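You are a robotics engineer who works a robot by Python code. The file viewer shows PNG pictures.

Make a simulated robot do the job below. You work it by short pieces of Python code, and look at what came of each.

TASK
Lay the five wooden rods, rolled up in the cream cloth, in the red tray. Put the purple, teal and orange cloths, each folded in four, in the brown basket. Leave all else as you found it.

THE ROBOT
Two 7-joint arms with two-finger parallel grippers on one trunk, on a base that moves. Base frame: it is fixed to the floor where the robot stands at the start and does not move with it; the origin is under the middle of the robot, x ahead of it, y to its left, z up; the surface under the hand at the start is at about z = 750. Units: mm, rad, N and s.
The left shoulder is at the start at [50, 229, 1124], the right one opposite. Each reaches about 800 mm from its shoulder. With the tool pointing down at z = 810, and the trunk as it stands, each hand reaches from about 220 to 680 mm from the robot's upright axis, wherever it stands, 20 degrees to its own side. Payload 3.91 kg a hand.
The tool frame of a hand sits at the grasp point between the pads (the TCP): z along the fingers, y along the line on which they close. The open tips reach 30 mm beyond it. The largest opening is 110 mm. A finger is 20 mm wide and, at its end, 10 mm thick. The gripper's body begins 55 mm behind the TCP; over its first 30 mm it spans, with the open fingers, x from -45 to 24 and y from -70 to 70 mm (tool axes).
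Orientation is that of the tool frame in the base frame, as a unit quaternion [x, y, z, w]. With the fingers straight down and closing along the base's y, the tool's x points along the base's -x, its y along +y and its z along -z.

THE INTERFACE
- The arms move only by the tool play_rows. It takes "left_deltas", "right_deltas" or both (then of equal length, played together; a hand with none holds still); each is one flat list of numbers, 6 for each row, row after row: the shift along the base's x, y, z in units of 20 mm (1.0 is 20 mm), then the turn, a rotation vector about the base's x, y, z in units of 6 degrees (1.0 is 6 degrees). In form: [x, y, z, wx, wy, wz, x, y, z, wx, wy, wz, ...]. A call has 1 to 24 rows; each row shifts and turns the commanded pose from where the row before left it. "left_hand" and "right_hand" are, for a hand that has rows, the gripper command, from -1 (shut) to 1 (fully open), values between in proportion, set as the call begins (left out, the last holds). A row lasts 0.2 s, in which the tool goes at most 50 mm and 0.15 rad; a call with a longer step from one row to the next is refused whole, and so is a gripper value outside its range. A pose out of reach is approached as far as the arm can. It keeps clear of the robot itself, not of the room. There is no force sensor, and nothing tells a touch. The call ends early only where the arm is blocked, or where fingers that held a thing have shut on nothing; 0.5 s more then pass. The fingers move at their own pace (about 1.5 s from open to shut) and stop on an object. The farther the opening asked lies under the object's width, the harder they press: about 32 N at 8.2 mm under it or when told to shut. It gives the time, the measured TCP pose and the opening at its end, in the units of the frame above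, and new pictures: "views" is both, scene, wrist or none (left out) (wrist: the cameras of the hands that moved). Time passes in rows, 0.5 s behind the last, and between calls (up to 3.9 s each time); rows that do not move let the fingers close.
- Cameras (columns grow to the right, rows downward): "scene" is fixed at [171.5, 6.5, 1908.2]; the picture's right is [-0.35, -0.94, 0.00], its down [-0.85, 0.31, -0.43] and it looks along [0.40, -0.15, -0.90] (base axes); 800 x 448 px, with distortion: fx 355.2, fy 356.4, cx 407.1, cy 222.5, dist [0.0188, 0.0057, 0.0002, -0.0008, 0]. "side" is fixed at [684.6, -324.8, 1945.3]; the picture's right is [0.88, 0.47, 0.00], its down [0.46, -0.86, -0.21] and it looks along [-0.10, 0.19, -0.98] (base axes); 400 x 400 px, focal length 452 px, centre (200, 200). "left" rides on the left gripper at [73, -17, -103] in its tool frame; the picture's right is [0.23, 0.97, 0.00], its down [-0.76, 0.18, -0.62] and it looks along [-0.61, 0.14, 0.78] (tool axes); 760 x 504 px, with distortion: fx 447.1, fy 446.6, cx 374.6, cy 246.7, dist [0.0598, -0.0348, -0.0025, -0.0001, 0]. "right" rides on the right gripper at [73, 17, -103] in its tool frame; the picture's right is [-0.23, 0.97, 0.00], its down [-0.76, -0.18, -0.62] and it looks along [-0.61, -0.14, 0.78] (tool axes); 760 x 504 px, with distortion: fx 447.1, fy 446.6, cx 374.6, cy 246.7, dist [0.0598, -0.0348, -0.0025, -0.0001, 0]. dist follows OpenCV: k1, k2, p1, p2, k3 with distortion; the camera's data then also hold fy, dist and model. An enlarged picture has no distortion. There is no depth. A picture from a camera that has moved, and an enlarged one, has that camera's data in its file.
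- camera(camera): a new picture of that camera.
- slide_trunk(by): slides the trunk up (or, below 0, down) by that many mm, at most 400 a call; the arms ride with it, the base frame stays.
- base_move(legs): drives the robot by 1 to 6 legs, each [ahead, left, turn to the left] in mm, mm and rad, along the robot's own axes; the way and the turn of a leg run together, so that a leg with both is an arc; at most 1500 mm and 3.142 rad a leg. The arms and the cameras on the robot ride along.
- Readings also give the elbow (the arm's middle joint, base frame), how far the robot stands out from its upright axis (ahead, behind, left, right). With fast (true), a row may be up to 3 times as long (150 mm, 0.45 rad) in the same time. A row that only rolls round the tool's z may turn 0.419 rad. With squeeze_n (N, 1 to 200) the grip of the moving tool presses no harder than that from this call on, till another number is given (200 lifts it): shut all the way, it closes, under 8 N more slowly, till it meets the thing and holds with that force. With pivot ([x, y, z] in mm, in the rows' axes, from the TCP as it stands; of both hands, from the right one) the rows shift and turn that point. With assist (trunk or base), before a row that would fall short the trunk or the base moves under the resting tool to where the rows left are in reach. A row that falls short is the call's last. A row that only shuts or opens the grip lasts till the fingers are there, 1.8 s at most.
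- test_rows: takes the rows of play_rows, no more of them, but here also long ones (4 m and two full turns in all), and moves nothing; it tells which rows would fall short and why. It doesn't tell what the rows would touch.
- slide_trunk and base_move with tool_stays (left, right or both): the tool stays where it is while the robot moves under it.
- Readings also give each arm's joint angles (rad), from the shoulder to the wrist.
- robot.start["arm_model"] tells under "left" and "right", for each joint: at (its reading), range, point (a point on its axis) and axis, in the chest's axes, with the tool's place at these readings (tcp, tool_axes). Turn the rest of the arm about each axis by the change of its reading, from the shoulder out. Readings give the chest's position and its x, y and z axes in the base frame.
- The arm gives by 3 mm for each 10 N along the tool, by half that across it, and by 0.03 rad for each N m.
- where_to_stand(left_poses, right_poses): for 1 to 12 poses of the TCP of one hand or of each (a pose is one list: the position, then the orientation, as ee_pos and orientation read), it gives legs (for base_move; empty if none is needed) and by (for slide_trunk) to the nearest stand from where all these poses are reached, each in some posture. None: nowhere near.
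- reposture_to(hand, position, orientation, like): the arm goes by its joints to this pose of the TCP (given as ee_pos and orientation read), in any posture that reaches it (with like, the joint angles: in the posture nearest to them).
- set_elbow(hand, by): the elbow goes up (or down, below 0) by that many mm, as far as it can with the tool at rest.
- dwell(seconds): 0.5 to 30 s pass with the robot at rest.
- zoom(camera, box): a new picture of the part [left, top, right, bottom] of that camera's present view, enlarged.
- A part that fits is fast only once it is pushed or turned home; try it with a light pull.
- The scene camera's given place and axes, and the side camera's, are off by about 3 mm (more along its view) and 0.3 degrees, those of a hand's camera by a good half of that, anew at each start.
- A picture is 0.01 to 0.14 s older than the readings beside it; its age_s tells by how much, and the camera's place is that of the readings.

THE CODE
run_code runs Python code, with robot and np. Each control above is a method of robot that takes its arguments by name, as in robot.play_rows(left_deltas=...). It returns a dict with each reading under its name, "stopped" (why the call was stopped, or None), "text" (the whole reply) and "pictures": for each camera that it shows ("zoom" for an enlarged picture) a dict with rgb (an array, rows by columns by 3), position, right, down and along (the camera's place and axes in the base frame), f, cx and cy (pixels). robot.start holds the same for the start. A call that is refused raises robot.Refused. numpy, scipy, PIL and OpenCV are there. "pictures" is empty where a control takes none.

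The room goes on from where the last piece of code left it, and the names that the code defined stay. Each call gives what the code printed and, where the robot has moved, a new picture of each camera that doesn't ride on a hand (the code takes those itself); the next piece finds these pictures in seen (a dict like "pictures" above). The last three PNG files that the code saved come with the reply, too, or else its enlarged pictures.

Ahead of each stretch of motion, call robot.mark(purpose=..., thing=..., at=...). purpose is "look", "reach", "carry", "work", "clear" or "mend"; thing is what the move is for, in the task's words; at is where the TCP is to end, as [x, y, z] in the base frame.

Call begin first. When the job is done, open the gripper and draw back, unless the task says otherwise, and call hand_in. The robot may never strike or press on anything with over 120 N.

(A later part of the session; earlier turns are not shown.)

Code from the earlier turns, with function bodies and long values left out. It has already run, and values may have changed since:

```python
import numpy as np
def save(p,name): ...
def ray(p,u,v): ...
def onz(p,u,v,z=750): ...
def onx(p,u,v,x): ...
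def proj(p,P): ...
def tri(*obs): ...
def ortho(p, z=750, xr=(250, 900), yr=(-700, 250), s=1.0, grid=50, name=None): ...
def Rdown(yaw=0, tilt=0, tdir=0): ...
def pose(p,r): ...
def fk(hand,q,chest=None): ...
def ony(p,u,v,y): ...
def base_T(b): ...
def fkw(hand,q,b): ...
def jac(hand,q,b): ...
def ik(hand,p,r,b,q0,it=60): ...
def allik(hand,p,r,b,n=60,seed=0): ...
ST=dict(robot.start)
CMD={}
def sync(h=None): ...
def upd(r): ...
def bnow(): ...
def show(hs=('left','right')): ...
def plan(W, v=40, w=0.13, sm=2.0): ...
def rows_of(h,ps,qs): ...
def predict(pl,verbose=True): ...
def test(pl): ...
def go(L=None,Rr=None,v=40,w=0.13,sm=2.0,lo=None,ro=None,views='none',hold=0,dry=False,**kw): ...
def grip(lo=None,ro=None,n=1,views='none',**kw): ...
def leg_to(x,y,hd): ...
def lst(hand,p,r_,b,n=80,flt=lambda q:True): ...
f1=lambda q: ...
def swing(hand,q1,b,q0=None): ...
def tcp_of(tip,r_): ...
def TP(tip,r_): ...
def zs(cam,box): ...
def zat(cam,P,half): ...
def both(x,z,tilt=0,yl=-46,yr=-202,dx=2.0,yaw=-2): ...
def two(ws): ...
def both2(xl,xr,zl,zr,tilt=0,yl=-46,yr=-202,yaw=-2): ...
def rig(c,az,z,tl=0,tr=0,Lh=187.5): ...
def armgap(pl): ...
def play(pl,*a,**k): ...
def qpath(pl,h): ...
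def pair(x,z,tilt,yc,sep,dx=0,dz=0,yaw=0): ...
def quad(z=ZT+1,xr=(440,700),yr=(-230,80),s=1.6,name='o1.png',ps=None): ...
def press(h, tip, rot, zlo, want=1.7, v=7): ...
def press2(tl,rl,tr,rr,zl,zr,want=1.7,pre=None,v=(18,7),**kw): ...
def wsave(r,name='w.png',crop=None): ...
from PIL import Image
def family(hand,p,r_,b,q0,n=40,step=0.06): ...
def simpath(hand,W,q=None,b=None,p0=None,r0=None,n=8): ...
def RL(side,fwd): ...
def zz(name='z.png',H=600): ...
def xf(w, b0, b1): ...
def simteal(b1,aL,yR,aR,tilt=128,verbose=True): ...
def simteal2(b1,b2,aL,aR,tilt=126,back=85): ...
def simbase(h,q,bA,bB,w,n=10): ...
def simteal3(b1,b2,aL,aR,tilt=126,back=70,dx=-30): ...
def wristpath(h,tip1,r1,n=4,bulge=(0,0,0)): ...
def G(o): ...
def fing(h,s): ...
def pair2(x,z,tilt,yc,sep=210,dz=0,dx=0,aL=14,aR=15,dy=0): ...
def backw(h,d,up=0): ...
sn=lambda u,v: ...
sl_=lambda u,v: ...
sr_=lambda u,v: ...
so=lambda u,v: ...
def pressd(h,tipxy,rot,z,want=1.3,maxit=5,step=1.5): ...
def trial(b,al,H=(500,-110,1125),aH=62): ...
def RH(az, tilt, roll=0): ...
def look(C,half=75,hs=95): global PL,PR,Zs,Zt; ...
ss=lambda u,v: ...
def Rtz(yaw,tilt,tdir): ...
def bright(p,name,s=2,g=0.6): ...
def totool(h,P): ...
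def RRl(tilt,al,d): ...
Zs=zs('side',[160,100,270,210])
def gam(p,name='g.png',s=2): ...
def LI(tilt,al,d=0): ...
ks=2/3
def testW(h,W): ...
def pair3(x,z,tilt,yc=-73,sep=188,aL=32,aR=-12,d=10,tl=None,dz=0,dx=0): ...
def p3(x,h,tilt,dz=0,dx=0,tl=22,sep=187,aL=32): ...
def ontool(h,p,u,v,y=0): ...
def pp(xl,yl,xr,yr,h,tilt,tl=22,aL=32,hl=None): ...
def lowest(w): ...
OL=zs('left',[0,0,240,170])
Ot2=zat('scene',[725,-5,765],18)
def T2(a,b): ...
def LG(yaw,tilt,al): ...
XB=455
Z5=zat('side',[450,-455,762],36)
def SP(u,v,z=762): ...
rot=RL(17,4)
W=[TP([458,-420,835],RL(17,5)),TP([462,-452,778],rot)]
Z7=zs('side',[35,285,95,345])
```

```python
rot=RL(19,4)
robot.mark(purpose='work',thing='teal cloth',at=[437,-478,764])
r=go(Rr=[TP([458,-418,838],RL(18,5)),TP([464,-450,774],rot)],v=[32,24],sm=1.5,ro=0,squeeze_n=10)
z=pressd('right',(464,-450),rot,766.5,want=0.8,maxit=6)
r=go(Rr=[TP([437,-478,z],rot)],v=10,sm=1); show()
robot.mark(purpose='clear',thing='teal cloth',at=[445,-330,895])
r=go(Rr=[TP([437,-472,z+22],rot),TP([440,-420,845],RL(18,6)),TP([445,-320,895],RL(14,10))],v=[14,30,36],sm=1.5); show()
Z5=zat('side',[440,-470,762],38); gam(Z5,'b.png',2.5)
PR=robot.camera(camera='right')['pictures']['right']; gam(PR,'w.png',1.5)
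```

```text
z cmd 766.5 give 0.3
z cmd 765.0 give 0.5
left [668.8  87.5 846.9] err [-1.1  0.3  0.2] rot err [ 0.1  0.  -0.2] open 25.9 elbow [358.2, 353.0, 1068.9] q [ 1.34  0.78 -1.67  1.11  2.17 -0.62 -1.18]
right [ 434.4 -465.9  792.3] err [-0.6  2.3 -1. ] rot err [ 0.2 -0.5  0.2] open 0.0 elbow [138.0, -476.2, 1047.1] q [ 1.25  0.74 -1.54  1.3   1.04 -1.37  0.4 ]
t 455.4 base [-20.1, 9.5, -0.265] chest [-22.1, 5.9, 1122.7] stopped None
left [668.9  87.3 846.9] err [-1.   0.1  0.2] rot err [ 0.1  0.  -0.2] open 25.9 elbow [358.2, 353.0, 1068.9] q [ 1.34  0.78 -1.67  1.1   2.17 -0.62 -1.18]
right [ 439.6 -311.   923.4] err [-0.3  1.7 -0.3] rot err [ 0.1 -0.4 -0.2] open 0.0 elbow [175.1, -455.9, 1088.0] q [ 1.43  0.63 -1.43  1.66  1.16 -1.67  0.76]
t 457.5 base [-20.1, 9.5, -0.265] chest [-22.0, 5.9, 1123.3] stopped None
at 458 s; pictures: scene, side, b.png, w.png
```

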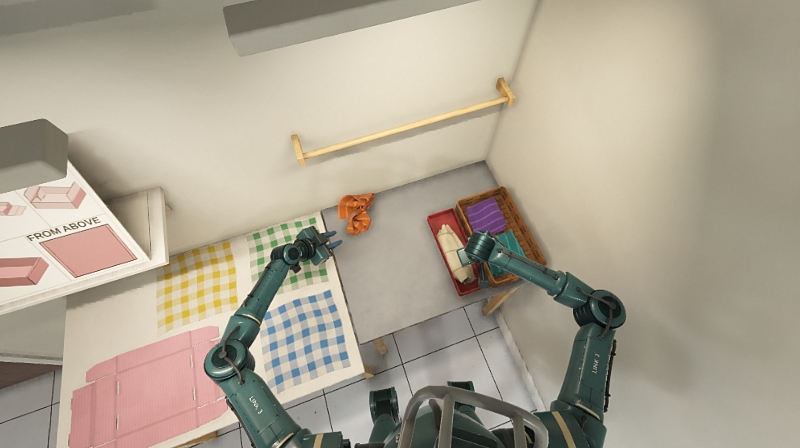

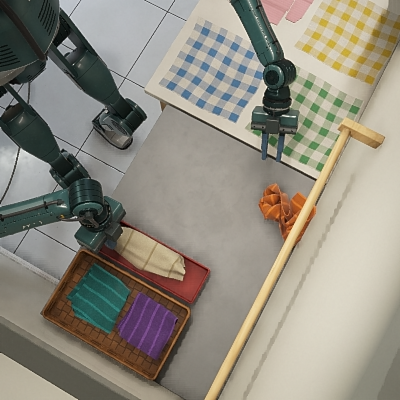

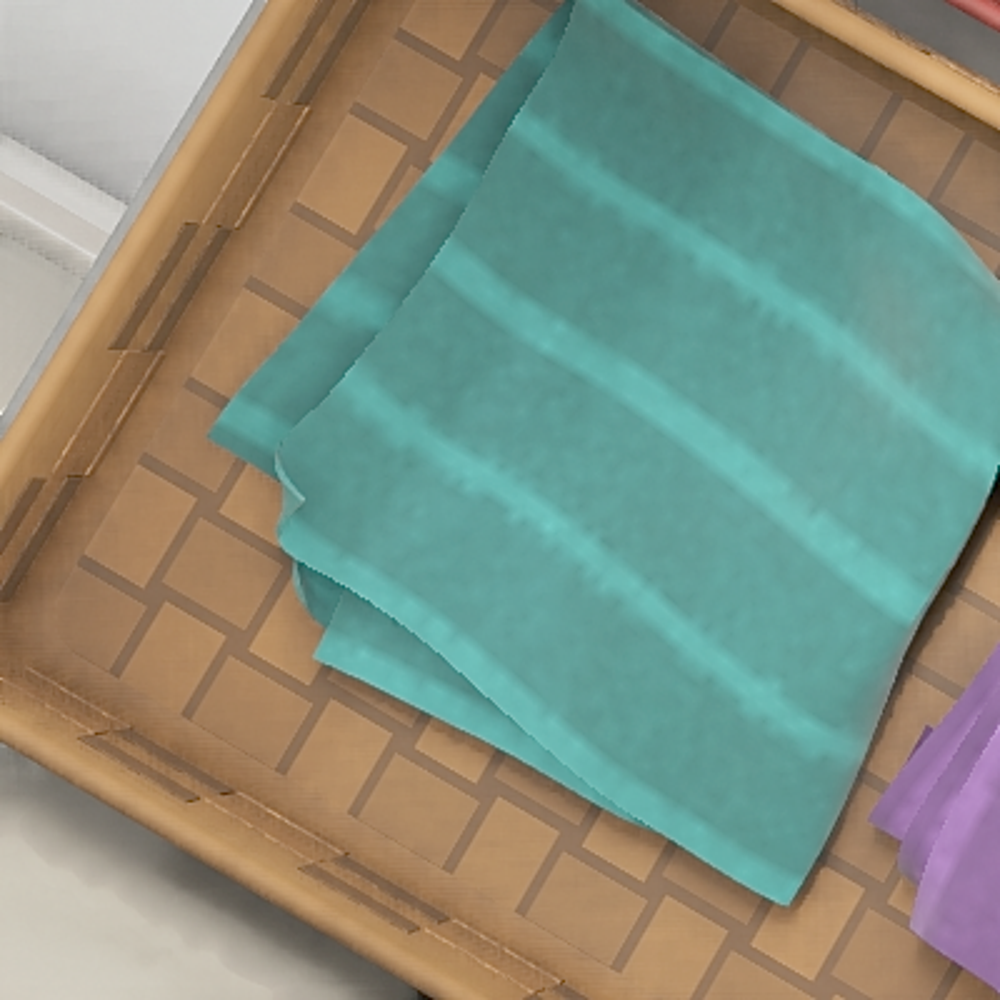

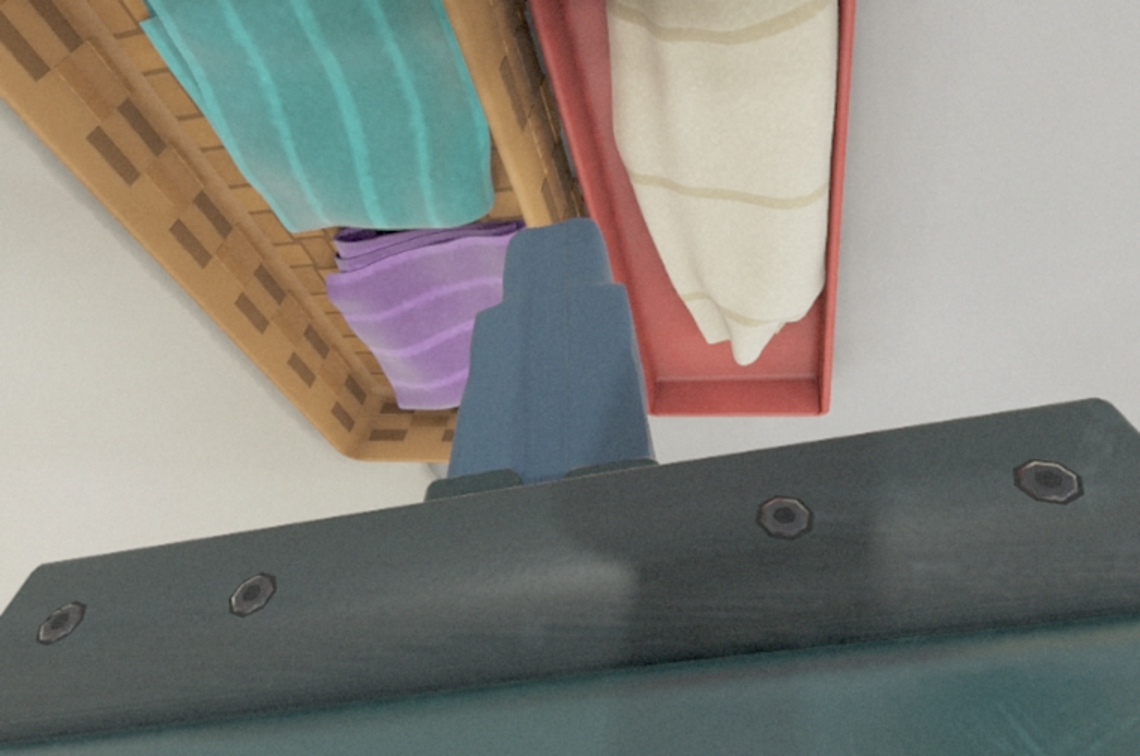

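```python
robot.mark(purpose='mend',thing='teal cloth',at=[437,-478,760])
r=go(Rr=[TP([458,-418,838],RL(18,5)),TP([464,-450,770],rot)],v=[34,24],sm=1.5)
z=pressd('right',(464,-450),rot,761.5,want=1.4,maxit=6,step=1.3); show()
e=ST['right_ee_pos'][2]-CMD['right'][0][2]
if e>-0.1:
    r=go(Rr=[TP([437,-478,z],rot)],v=10,sm=1); show()
Z5=zat('side',[440,-470,762],38); gam(Z5,'b.png',2.5)
```

```text
z cmd 761.5 give -0.3
z cmd 760.2 give 0.5
z cmd 759.3 give 1.5
left [668.8  87.5 846.9] err [-1.1  0.3  0.2] rot err [ 0.1  0.  -0.2] open 25.9 elbow [358.2, 353.0, 1068.9] q [ 1.34  0.78 -1.67  1.11  2.17 -0.62 -1.18]
right [ 461.7 -438.3  788.1] err [-0.3  1.9  0.5] rot err [-0.  -0.2  0. ] open 0.0 elbow [168.0, -452.0, 1043.0] q [ 1.26  0.62 -1.55  1.19  1.05 -1.38  0.42]
t 461.9 base [-20.1, 9.5, -0.265] chest [-22.1, 6.0, 1122.7] stopped None
left [668.8  87.6 846.9] err [-1.1  0.4  0.2] rot err [ 0.1  0.  -0.2] open 25.9 elbow [358.2, 353.0, 1068.9] q [ 1.34  0.78 -1.67  1.11  2.17 -0.62 -1.18]
right [ 434.5 -465.5  787.7] err [-0.5  2.7  0.1] rot err [-0.  -0.3  0. ] open 0.0 elbow [140.0, -473.8, 1044.9] q [ 1.24  0.74 -1.54  1.29  1.04 -1.37  0.4 ]
t 463.2 base [-20.1, 9.5, -0.265] chest [-22.2, 6.1, 1122.7] stopped None
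at 463 s; pictures: scene, side, b.png
```

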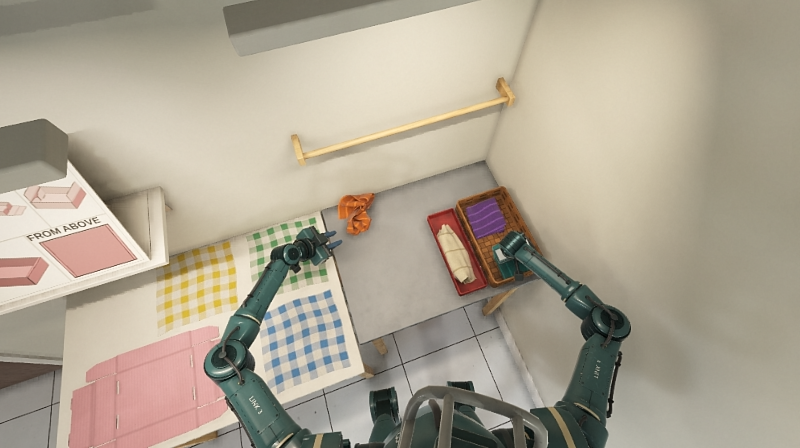

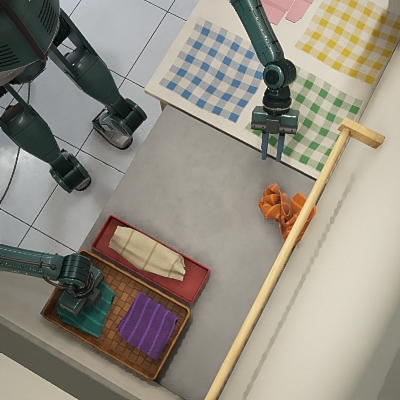

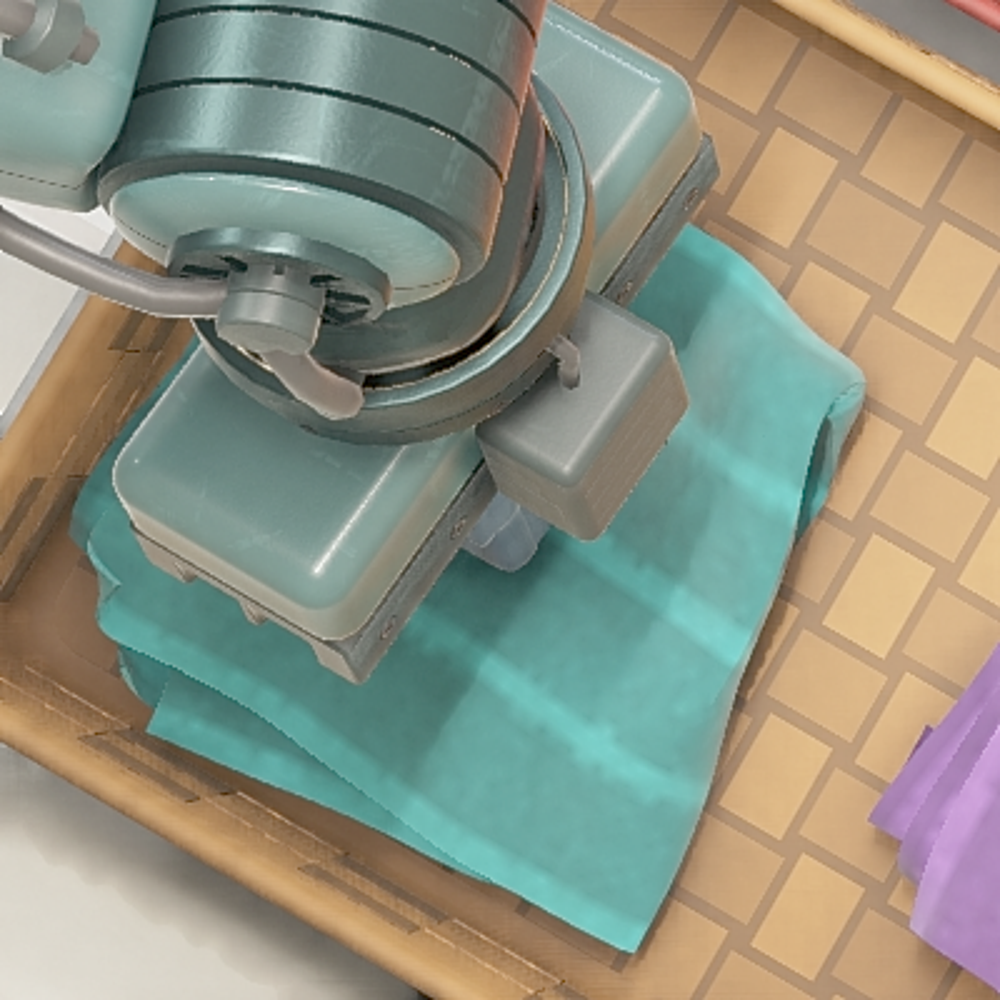

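```python
robot.mark(purpose='work',thing='teal cloth',at=[434,-489,760])
r=go(Rr=[TP([434,-489,z],RL(20,4))],v=8,sm=1); show()
robot.mark(purpose='clear',thing='teal cloth',at=[445,-300,895])
r=go(Rr=[TP([436,-482,z+22],RL(21,4)),TP([442,-425,845],RL(19,7)),TP([445,-300,897],RL(13,16))],v=[14,30,36],sm=1.5); show()
Z5=zat('side',[440,-480,762],38); gam(Z5,'b.png',2.5)
PR=robot.camera(camera='right')['pictures']['right']; gam(PR,'w.png',1.5)
```

```text
left [668.8  87.6 847. ] err [-1.1  0.4  0.3] rot err [ 0.  -0.  -0.1] open 25.9 elbow [358.2, 353.0, 1068.9] q [ 1.35  0.78 -1.67  1.11  2.17 -0.62 -1.18]
right [ 431.6 -476.9  787.7] err [-0.4  1.8  0.3] rot err [ 0.2 -0.4  0.1] open 0.0 elbow [135.1, -477.9, 1046.0] q [ 1.24  0.75 -1.54  1.29  1.03 -1.36  0.39]
t 464.1 base [-20.1, 9.5, -0.265] chest [-22.2, 6.1, 1122.6] stopped None
left [668.9  87.6 846.9] err [-1.   0.4  0.2] rot err [ 0.1  0.  -0.2] open 25.9 elbow [358.2, 353.0, 1068.9] q [ 1.34  0.78 -1.67  1.1   2.17 -0.62 -1.18]
right [ 436.4 -291.   924.2] err [-0.5  2.3 -0.9] rot err [-0.1 -0.3 -0. ] open 0.0 elbow [171.0, -459.0, 1084.1] q [ 1.4   0.65 -1.43  1.77  1.09 -1.62  0.86]
t 466.6 base [-20.1, 9.5, -0.265] chest [-22.0, 5.9, 1124.3] stopped None
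at 467 s; pictures: scene, side, b.png, w.png
```

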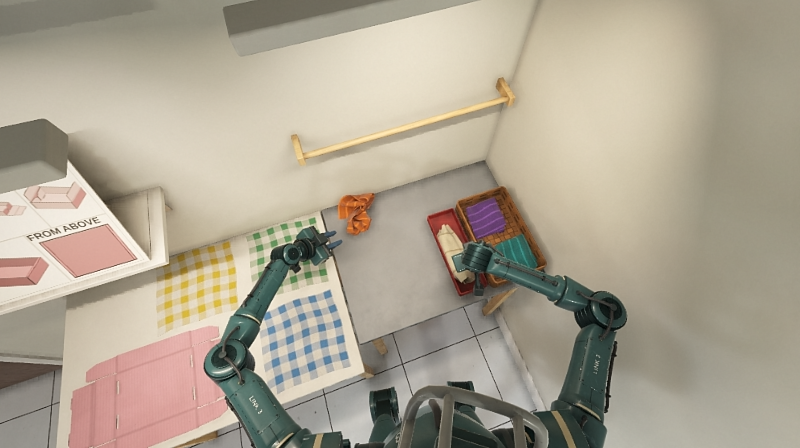

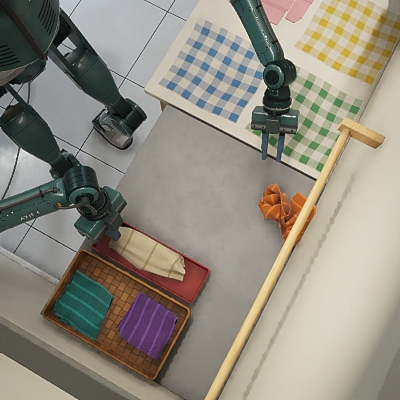

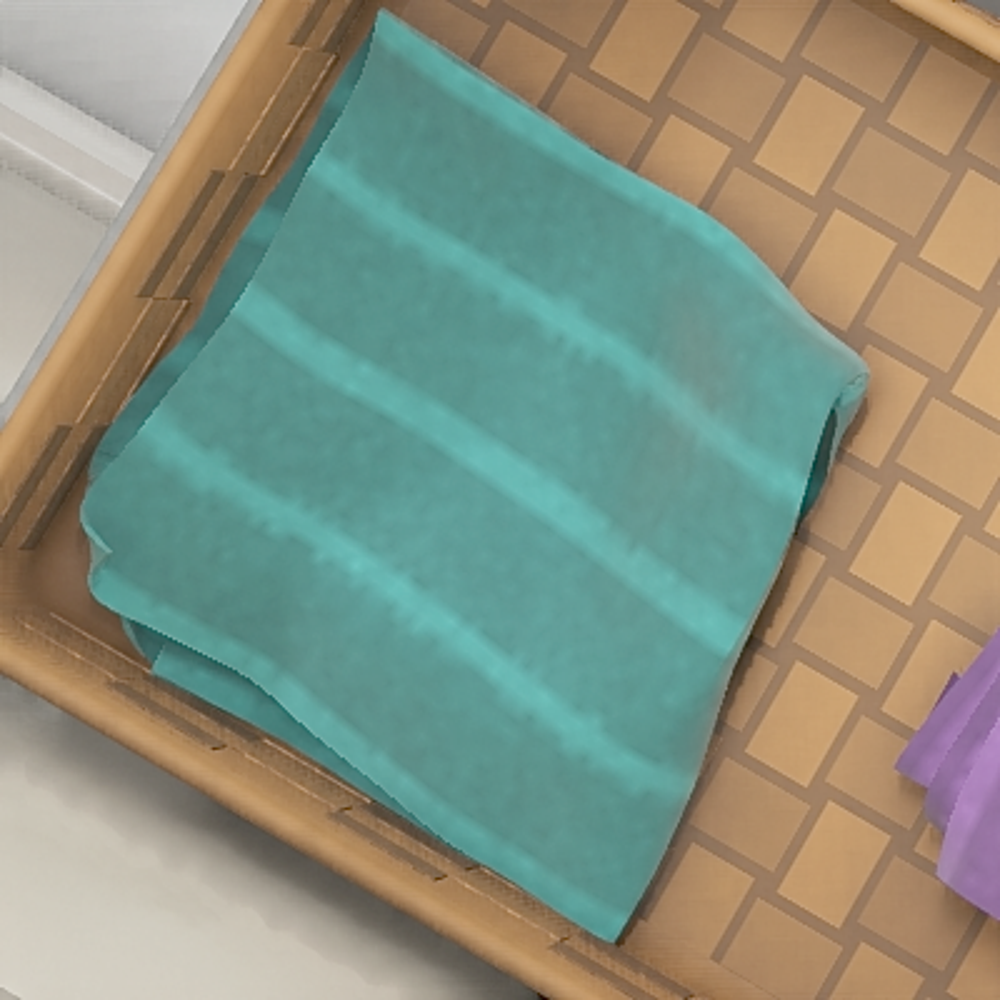

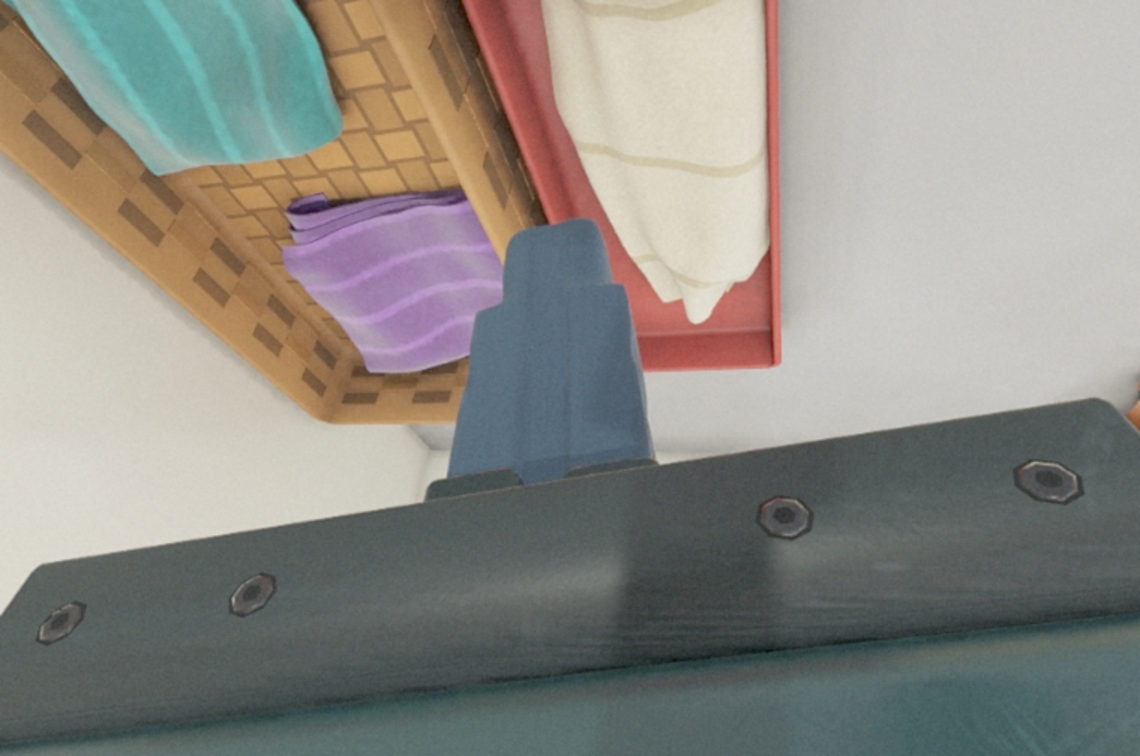

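```python
OL2=zs('left',[320,10,520,170]); gam(OL2,'a.png',1.6); print(OL2['rgb'].shape)
for n,P in [('C2',(721,31,750)),('s38',(722,26,785)),('r38',(718,8,777)),('s66',(739,9,797)),('base66',(757,22,767))]: print(n,(proj(OL2,P)*1.6).round())
```

```text
(505, 760, 3)
C2 [600. 142.]
s38 [603. 538.]
r38 [469. 521.]
s66 [669. 735.]
base66 [874. 420.]
at 467 s; pictures: a.png
```

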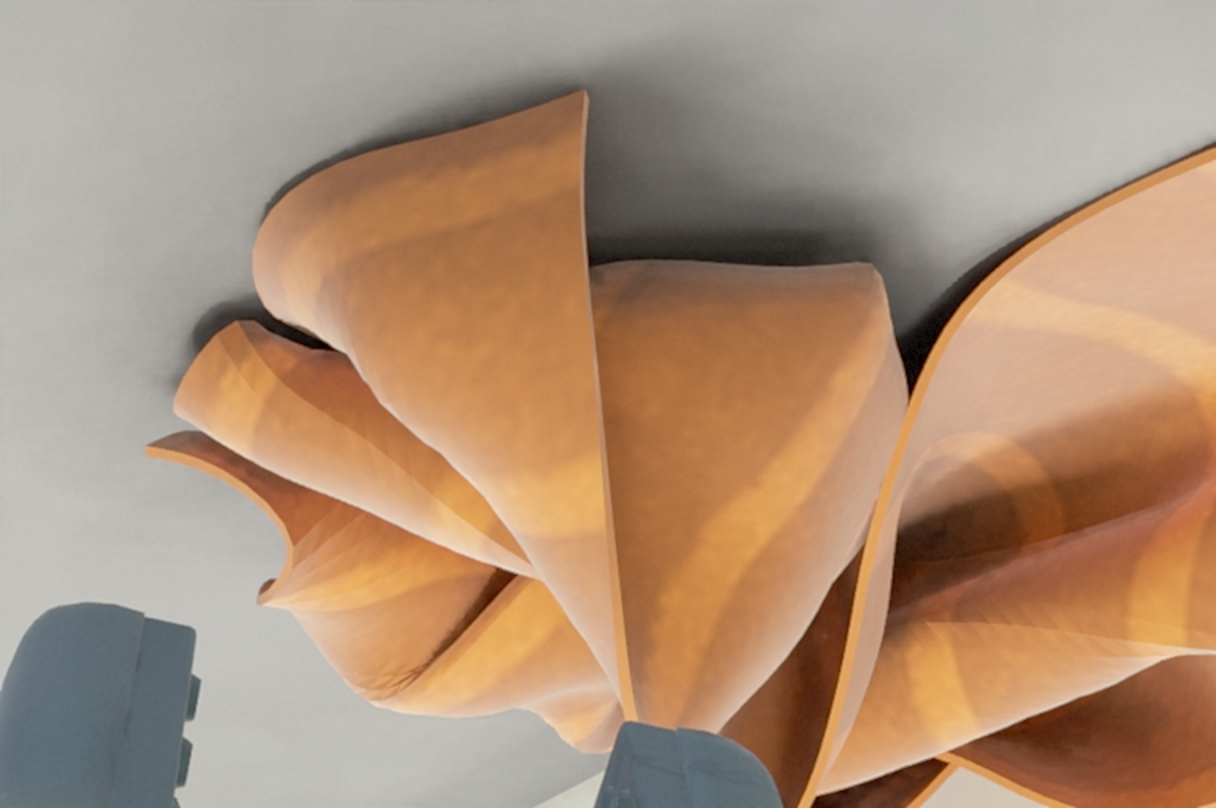

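```python
s=1/1.6
print('C2',tri((OL2,586*s,91*s),(OL,380,396)),tri((OL2,586*s,91*s),(Ot2,512/2,655/2)))
print('s38',tri((OL2,603*s,492*s),(OL,197,342)),tri((OL2,603*s,492*s),(Ot2,515/2,510/2)))
print('r38',tri((OL2,505*s,505*s),(OL,245,258)),tri((OL2,505*s,505*s),(Ot2,700/2,520/2)))
print('base',tri((OL2,875*s,268*s),(Ot2,508/2,315/2)))
for uv in [(586,91),(430,130),(300,175),(255,260),(600,270),(740,262),(875,265)]: print(uv,onz(OL2,uv[0]*s,uv[1]*s,751).round(1))
print(ST['left_ee_pos'],OL2['position'])
```

```text
C2 (array([719.5,  31.6, 745.8]), [0.1, 0.1]) (array([721.7,  31. , 745.8]), [1.8, 1.8])
s38 (array([722.7,  26.3, 781.8]), [1.2, 1.2]) (array([723.2,  25.5, 780.5]), [0.5, 0.5])
r38 (array([721.6,   8.4, 774.6]), [0.6, 0.6]) (array([720.5,   7.6, 774.2]), [1.8, 1.8])
base (array([761.4,  19.8, 749.6]), [1.0, 1.0])
(586, 91) [714.8  39.1 751. ]
(430, 130) [704.8  28.9 751. ]
(300, 175) [696.9  18.1 751. ]
(255, 260) [698.9   2.4 751. ]
(600, 270) [732.   12.3 751. ]
(740, 262) [744.5  18.5 751. ]
(875, 265) [757.9  22.7 751. ]
[668.9, 87.6, 846.9] [613.9 200.1 863.5]
at 467 s; pictures: none, as the robot has not moved
```

```python
for y,t in [(15,10),(12,12),(18,6),(14,8)]:
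    rot=LG(y,t,50); tip=np.array([718,11.5,767.])
    W=[TP(tip-32*rot.apply([0,0,1]),rot),TP(tip,rot)]
    print(y,t,'z',rot.apply([0,0,1]).round(2),'n',rot.apply([0,1,0]).round(2),'lowest',lowest(W[1]),'cam',(W[1][0]+rot.apply([73,-17,-103])).round())
    simpath('left',W); testW('left',W)
```

```text
15 10 z [ 0.31 -0.71 -0.63] n [0.95 0.25 0.17] lowest [645. 143. 762.] cam [658. 150. 793.]
  tip [708.  34. 787.] q [ 1.19  0.53 -1.48  0.66  2.35 -0.76 -1.52] elb [ 371.  282. 1023.] err 0.0
  tip [718.  11. 767.] q [ 1.17  0.33 -1.43  0.34  2.38 -0.84 -1.65] elb [ 375.  223. 1011.] err 0.0
every row is in reach
12 12 z [ 0.29 -0.72 -0.63] n [0.96 0.2  0.21] lowest [652. 147. 761.] cam [665. 152. 792.]
  tip [709.  35. 787.] q [ 1.19  0.5  -1.45  0.6   2.36 -0.8  -1.61] elb [ 372.  275. 1021.] err 0.0
  tip [718.  11. 767.] q [ 1.19  0.24 -1.39  0.15  2.41 -0.93 -1.8 ] elb [ 375.  195. 1013.] err 0.0
every row is in reach
18 6 z [ 0.3  -0.71 -0.64] n [0.95 0.31 0.1 ] lowest [638. 139. 765.] cam [653. 147. 795.]
  tip [708.  34. 787.] q [ 1.2   0.52 -1.49  0.65  2.36 -0.76 -1.43] elb [ 372.  280. 1025.] err 0.0
  tip [718.  12. 767.] q [ 1.18  0.32 -1.44  0.32  2.4  -0.85 -1.57] elb [ 375.  219. 1013.] err 0.0
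every row is in reach
14 8 z [ 0.27 -0.72 -0.64] n [0.96 0.24 0.14] lowest [647. 145. 763.] cam [662. 151. 794.]
  tip [709.  35. 787.] q [ 1.2   0.48 -1.46  0.55  2.37 -0.84 -1.55] elb [ 374.  267. 1023.] err 0.0
  tip [718.  12. 767.] q [ 1.19  0.26 -1.4   0.19  2.4  -0.94 -1.7 ] elb [ 375.  184. 1015.] err 0.01
left hand would fall short: row 2 (row 2: joint 4 at its end (1 is at the shoulder); short by 3.0 mm and 0.0 rad; the last pose is in reach with the trunk moved by -50.0 mm; with assist the robot looks for a place from which the rows are in reach)
at 467 s; pictures: scene, side
```

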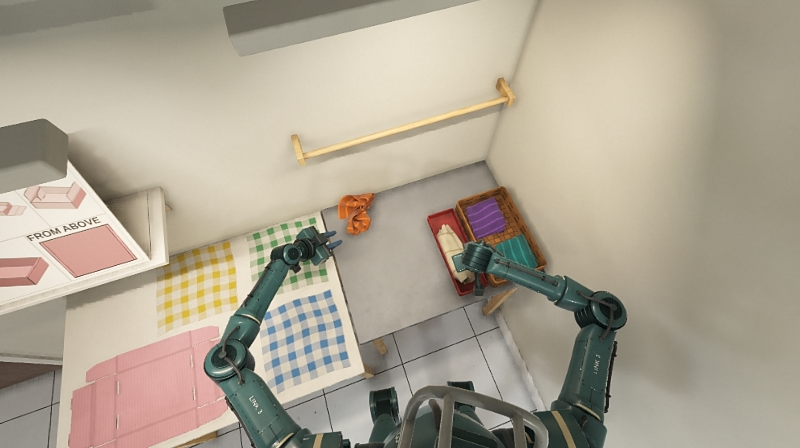

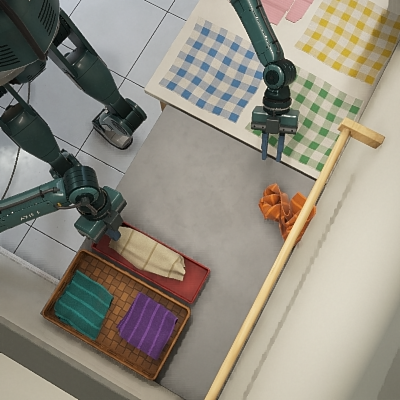

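```python
Za=zat('scene',[570,125,752],14); Zb=zat('side',[570,125,752],14)
Image.fromarray(np.hstack([Za['rgb'][:400],Zb['rgb']])).save('a.png')
```

```text
at 467 s; pictures: a.png
```

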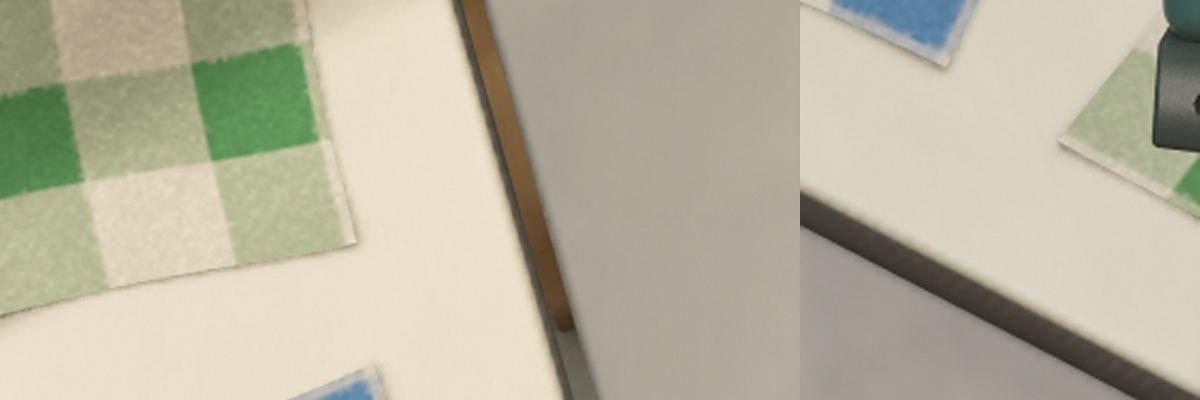

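```python
A_=tri((Za,356,243),(Zb,1059-800,142)); B_=tri((Za,376,367),(Zb,947-800,67)); print(A_,B_)
if A_[0][2]<760:
    rot=LG(18,8,49); tip=np.array([720.5,12,768.])
    robot.mark(purpose='reach',thing='orange cloth',at=list(tip))
    r=go(L=[TP(tip-34*rot.apply([0,0,1]),rot)],v=22,sm=1.5,lo=30); show()
    OL3=zs('left',[250,20,520,200]); gam(OL3,'a.png',1.6)
    Os3=zat('side',[722,25,775],24); gam(Os3,'b.png',2)
```

```text
(array([571.8, 138.2, 756.5]), [3.6, 3.6]) (array([545.2, 141.5, 756.2]), [4.0, 4.0])
left [699.4  55.7 809.8] err [-0.6 -0.4  0.2] rot err [-0.1 -0.2  0.1] open 29.8 elbow [371.0, 288.2, 1027.0] q [ 1.21  0.55 -1.5   0.71  2.3  -0.72 -1.39]
right [ 436.4 -291.1  924.1] err [-0.5  2.2 -1. ] rot err [-0.1 -0.2 -0. ] open 0.0 elbow [171.0, -459.0, 1084.1] q [ 1.4   0.65 -1.43  1.76  1.09 -1.62  0.86]
t 468.7 base [-20.1, 9.5, -0.265] chest [-22.1, 5.9, 1124.2] stopped None
at 469 s; pictures: scene, side, a.png, b.png
```

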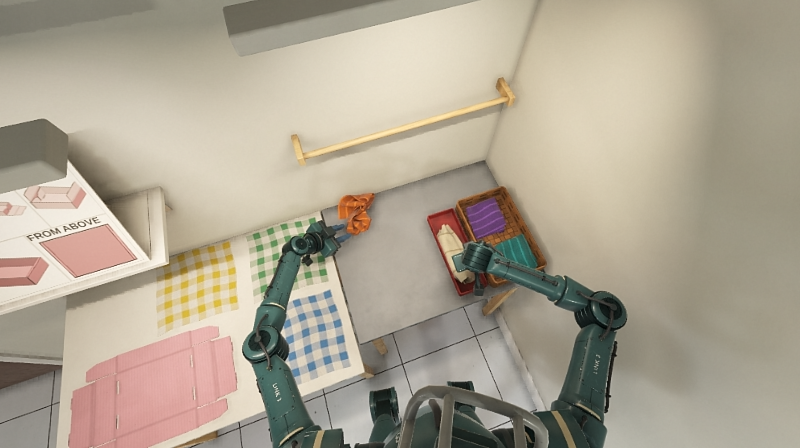

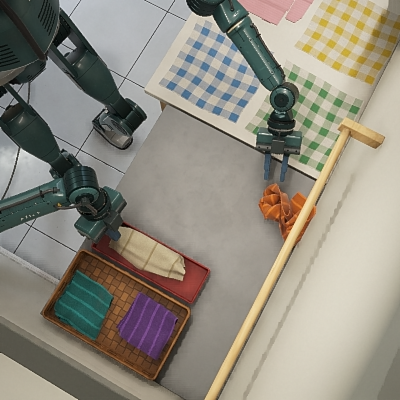

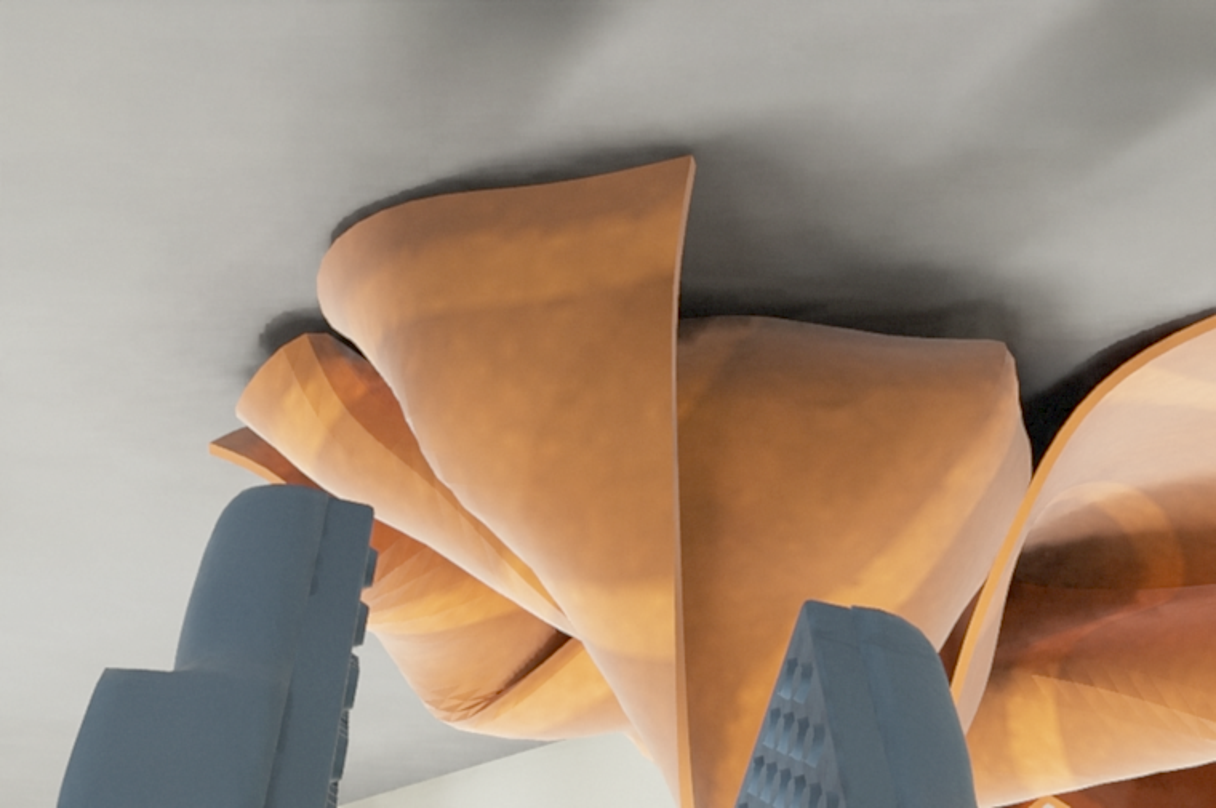

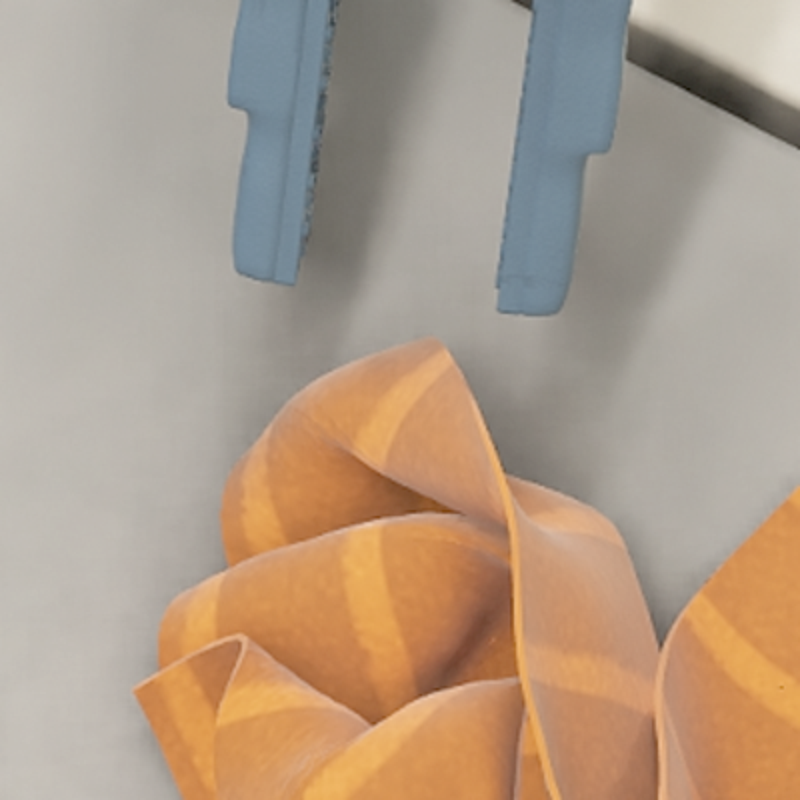

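```python
pts={'C2':tri((OL3,692*s,157*s),(OL,380,396)),'s38':tri((OL3,678*s,615*s),(OL,197,342)),'r38':tri((OL3,572*s,620*s),(OL,245,258)),'s52':tri((OL3,686*s,800*s),(Os3,487/2,425/2)),'s66':tri((OL2,655*s,722*s),(Os3,512/2,505/2))}
for k_,v_ in pts.items(): print(k_,v_,totool('left',v_[0]))
for P in [(729,19,790),(735,13,794),(709,23,747),(711,18,758),(712,8,765),(745,12,770)]: print(P,totool('left',P))
```

```text
C2 (array([719.4,  31.6, 746. ]), [0.0, 0.0]) [30.   2.3 64.4]
s38 (array([723.2,  26.1, 781.6]), [1.1, 1.1]) [-0.7  9.2 46.4]
r38 (array([720.5,   9. , 776.7]), [1.7, 1.7]) [-7.9  0.7 60.5]
s52 (array([730.6,  20.8, 795.2]), [3.4, 3.4]) [-15.1  16.5  43.6]
s66 (array([740. ,  10.7, 796.5]), [3.1, 3.1]) [-23.6  22.4  52.8]
(729, 19, 790) [-12.2  13.7  47.7]
(735, 13, 794) [-19.7  18.1  51.2]
(709, 23, 747) [ 24.7 -10.   66.3]
(711, 18, 758) [12.9 -8.1 63.3]
(712, 8, 765) [ 1.  -9.2 66. ]
(745, 12, 770) [-3.4 23.8 70.7]
at 469 s; pictures: none, as the robot has not moved
```

```python
p,r_=CMD['left']
W=[(p+r_.apply([2,2.2,10]),r_),(p+r_.apply([2,2.2,35]),r_)]
testW('left',W)
robot.mark(purpose='reach',thing='orange cloth',at=list(W[-1][0].round()))
r=go(L=W,v=14,sm=1.5)
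OL4=zs('left',[250,20,520,240]); gam(OL4,'a.png',1.2)
r=grip(lo=0,squeeze_n=25); show()
OL5=zs('left',[250,20,520,240]); gam(OL5,'c.png',1.4)
Os3=zat('side',[722,25,775],24); gam(Os3,'b.png',2)
```

```text
every row is in reach
left [712.6  33.6 786.6] err [-0.5 -0.4  0.9] rot err [-0.  -0.1  0.2] open 2.1 elbow [375.1, 223.1, 1011.8] q [ 1.18  0.33 -1.42  0.35  2.33 -0.82 -1.55]
right [ 436.4 -291.2  924.2] err [-0.5  2.1 -0.9] rot err [-0.1 -0.2 -0. ] open 0.0 elbow [171.0, -459.0, 1084.1] q [ 1.4   0.65 -1.43  1.76  1.09 -1.62  0.86]
t 471.6 base [-20.1, 9.5, -0.265] chest [-22.1, 5.9, 1124.3] stopped None
at 472 s; pictures: scene, side, a.png, c.png, b.png
```

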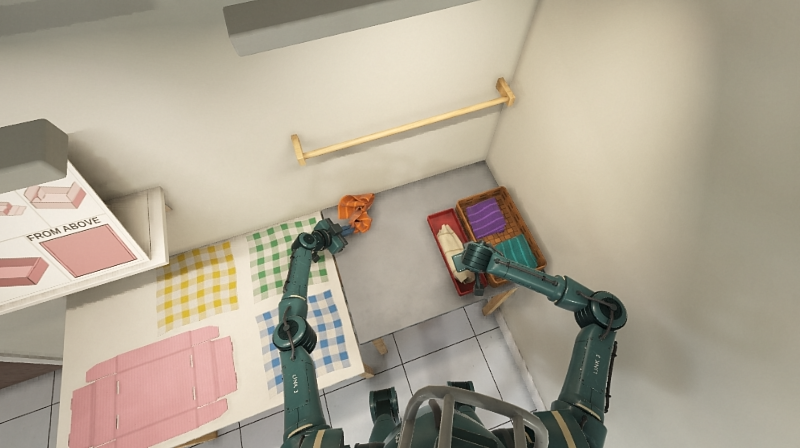

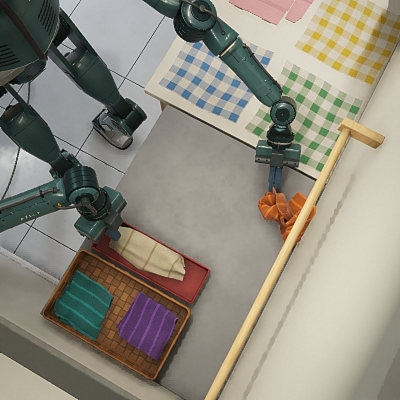

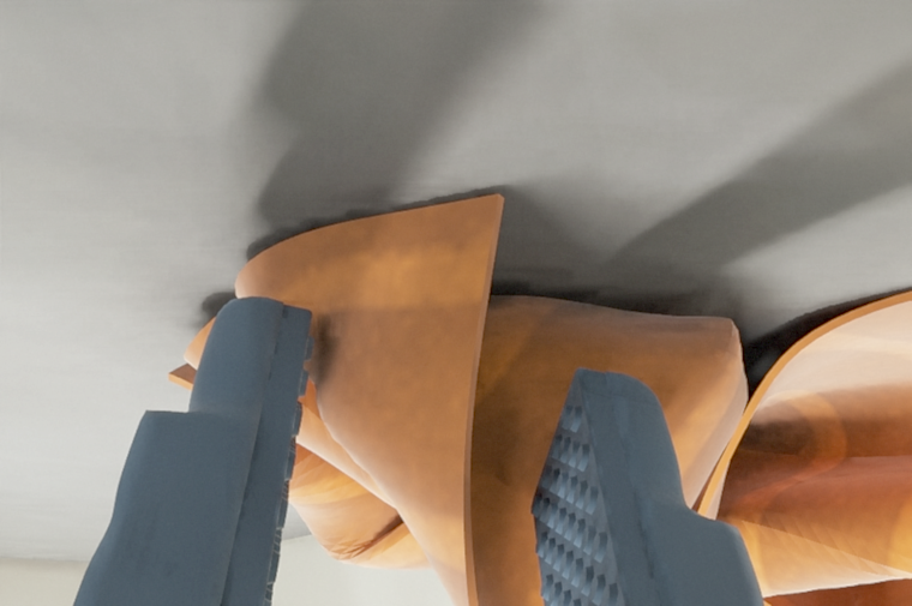

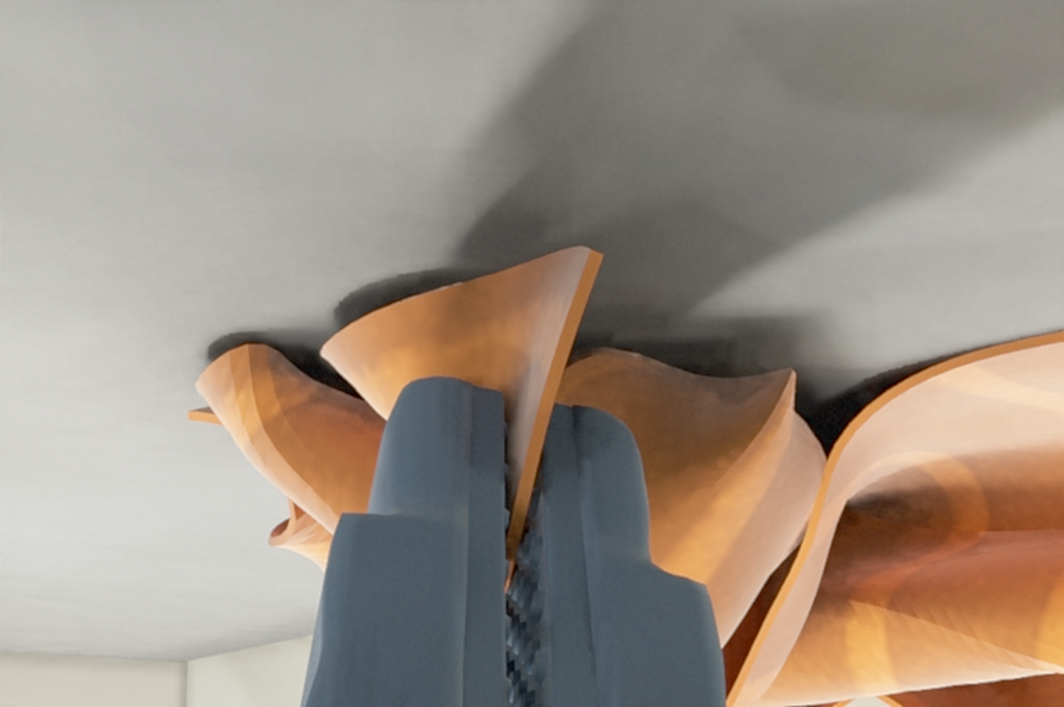

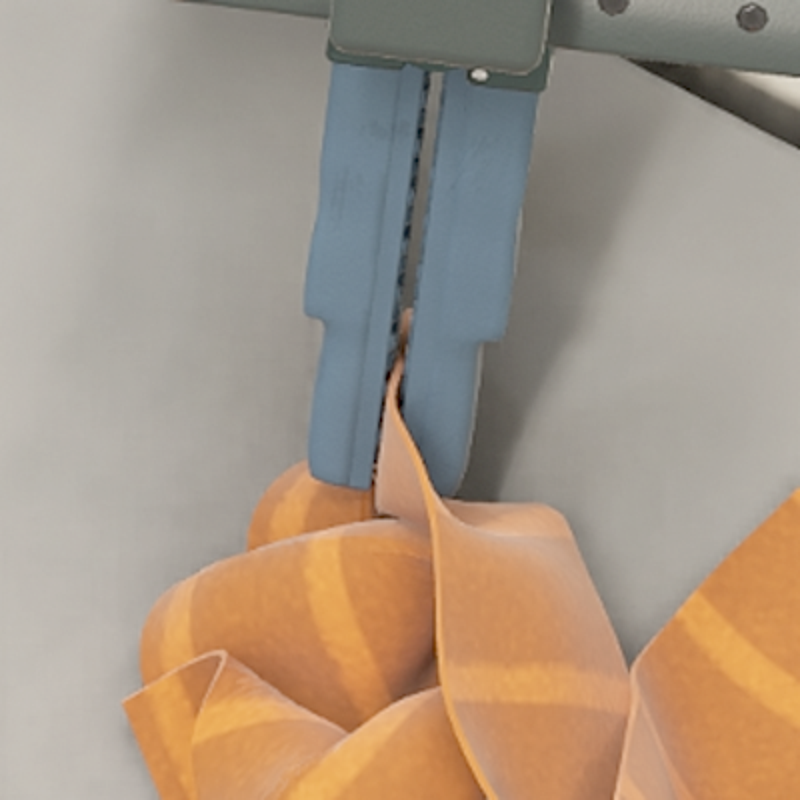

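```python
WL=[TP([690,12,830],LG(14,10,38)),TP([625,0,985],LG(-15,22,8)),TP([585,-30,1110],RH(30,38,172)),TP([565,-45,1180],RH(20,55,180))]
for w in WL: print(w[1].as_matrix().T.round(2).tolist())
simpath('left',WL); testW('left',WL)
WR=[TP([447,-280,902],RH(-20,28,18)),TP([450,-215,922],RH(-22,55,15)),TP([442,-140,940],RH(-14,85,6)),TP([432,-85,945],RH(-6,106,0))]
print(CMD['right'][1].as_matrix().T.round(2).tolist(),WR[0][1].as_matrix().T.round(2).tolist())
simpath('right',WR); testW('right',WR)
pl=go(L=WL,Rr=WR,v=36,w=0.14,dry=True); print(armgap(pl))
```

```text
[[-0.09, 0.79, -0.61], [0.96, 0.24, 0.17], [0.28, -0.56, -0.78]]
[[0.31, 0.94, -0.13], [0.9, -0.24, 0.37], [0.32, -0.23, -0.92]]
[[0.61, 0.51, 0.61], [0.59, -0.8, 0.09], [0.53, 0.31, -0.79]]
[[0.54, 0.2, 0.82], [0.34, -0.94, 0.0], [0.77, 0.28, -0.57]]
  tip [690.  12. 830.] q [ 1.42  0.57 -1.73  0.94  2.06 -0.73 -1.01] elb [ 383.  291. 1080.] err 0.0
  tip [625.   0. 985.] q [ 1.93  0.55 -1.95  1.35  1.75 -1.08 -0.83] elb [ 373.  289. 1213.] err 0.0
  tip [ 585.  -30. 1110.] q [ 2.2   0.14 -2.05  1.25  1.62 -1.57 -1.27] elb [ 338.  173. 1299.] err 0.0
  tip [ 565.  -45. 1180.] q [ 2.37  0.13 -2.06  1.46  1.46 -1.55 -1.39] elb [ 305.  178. 1341.] err 0.0
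every row is in reach
[[-0.96, 0.0, -0.28], [0.06, 0.97, -0.22], [0.27, -0.22, -0.94]] [[-0.68, 0.58, -0.45], [0.58, 0.8, 0.15], [0.44, -0.16, -0.88]]
  tip [ 447. -280.  902.] q [ 1.29  0.7  -1.32  1.91  0.93 -1.55  1.55] elb [ 153. -469. 1059.] err 0.0
  tip [ 450. -215.  922.] q [ 1.26  0.53 -1.52  2.11  0.33 -1.69  1.87] elb [ 186. -432. 1041.] err 0.0
  tip [ 442. -140.  940.] q [ 1.27  0.33 -1.89  2.09 -0.32 -1.82  1.91] elb [ 221. -380. 1028.] err 0.0
  tip [432. -85. 945.] q [ 1.25  0.15 -2.13  1.9  -0.71 -1.9   1.94] elb [ 240. -332. 1018.] err 0.0
every row is in reach
pred left rows 22 q [ 2.38  0.12 -2.07  1.46  1.46 -1.54 -1.39] elbow [ 305.  178. 1341.] min y 174.0 max err 0.0
pred right rows 22 q [ 1.25  0.15 -2.13  1.9  -0.71 -1.9   1.94] elbow [ 240. -332. 1018.] min y -468.0 max err 0.0
test: every row is in reach
[458. 458. 458. 449. 439. 425. 401. 375. 351. 332. 317. 308. 302. 299. 298. 299. 303. 310. 322. 337. 349. 354.]
at 472 s; pictures: scene, side
```

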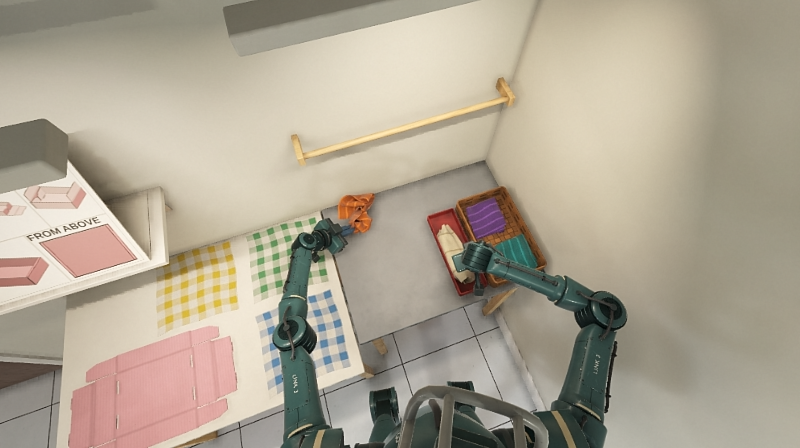

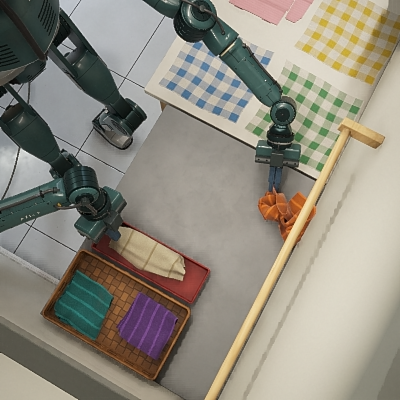

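```python
WR=[TP([447,-280,902],RH(-20,28,-20)),TP([450,-215,922],RH(-12,55,-20)),TP([442,-140,940],RH(-6,85,-10)),TP([432,-85,945],RH(-3,104,0))]
simpath('right',WR); testW('right',WR)
pl=go(L=WL,Rr=WR,v=[24,36,38,34],w=0.14,dry=True); print(armgap(pl).min())
robot.mark(purpose='carry',thing='orange cloth',at=[565,-45,1180])
r=play(pl,ro=30); show()
```

```text
tip [ 447. -280.  902.] q [ 1.37  0.71 -1.42  1.91  0.97 -1.5   0.93] elb [ 154. -472. 1077.] err 0.0
  tip [ 450. -215.  922.] q [ 1.3   0.65 -1.56  2.17  0.35 -1.49  1.17] elb [ 165. -458. 1055.] err 0.0
  tip [ 442. -140.  940.] q [ 1.12  0.47 -1.76  2.15 -0.46 -1.58  1.49] elb [ 182. -413.  997.] err 0.0
  tip [432. -85. 945.] q [ 1.01  0.31 -1.87  1.95 -0.92 -1.63  1.75] elb [ 192. -366.  959.] err 0.0
every row is in reach
pred left rows 20 q [ 2.38  0.12 -2.07  1.46  1.46 -1.54 -1.39] elbow [ 305.  178. 1341.] min y 174.0 max err 0.0
pred right rows 20 q [ 1.01  0.31 -1.86  1.95 -0.92 -1.63  1.75] elbow [ 192. -366.  959.] min y -472.0 max err 0.0
test: every row is in reach
306.0
left [ 541.9  -53.4 1198.3] err [-0.   0.   1.1] rot err [ 0.2 -0.   0.1] open 2.1 elbow [294.9, 171.9, 1349.0] q [ 2.42  0.1  -2.12  1.45  1.52 -1.5  -1.39]
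right [402.7 -81.3 936.7] err [-0.2  2.2 -1. ] rot err [ 0.  -0.3 -0.1] open 30.0 elbow [193.2, -362.8, 958.2] q [ 1.01  0.3  -1.87  1.94 -0.92 -1.63  1.75]
t 476.1 base [-20.1, 9.5, -0.265] chest [-22.0, 5.9, 1123.8] stopped None
at 476 s; pictures: scene, side
```

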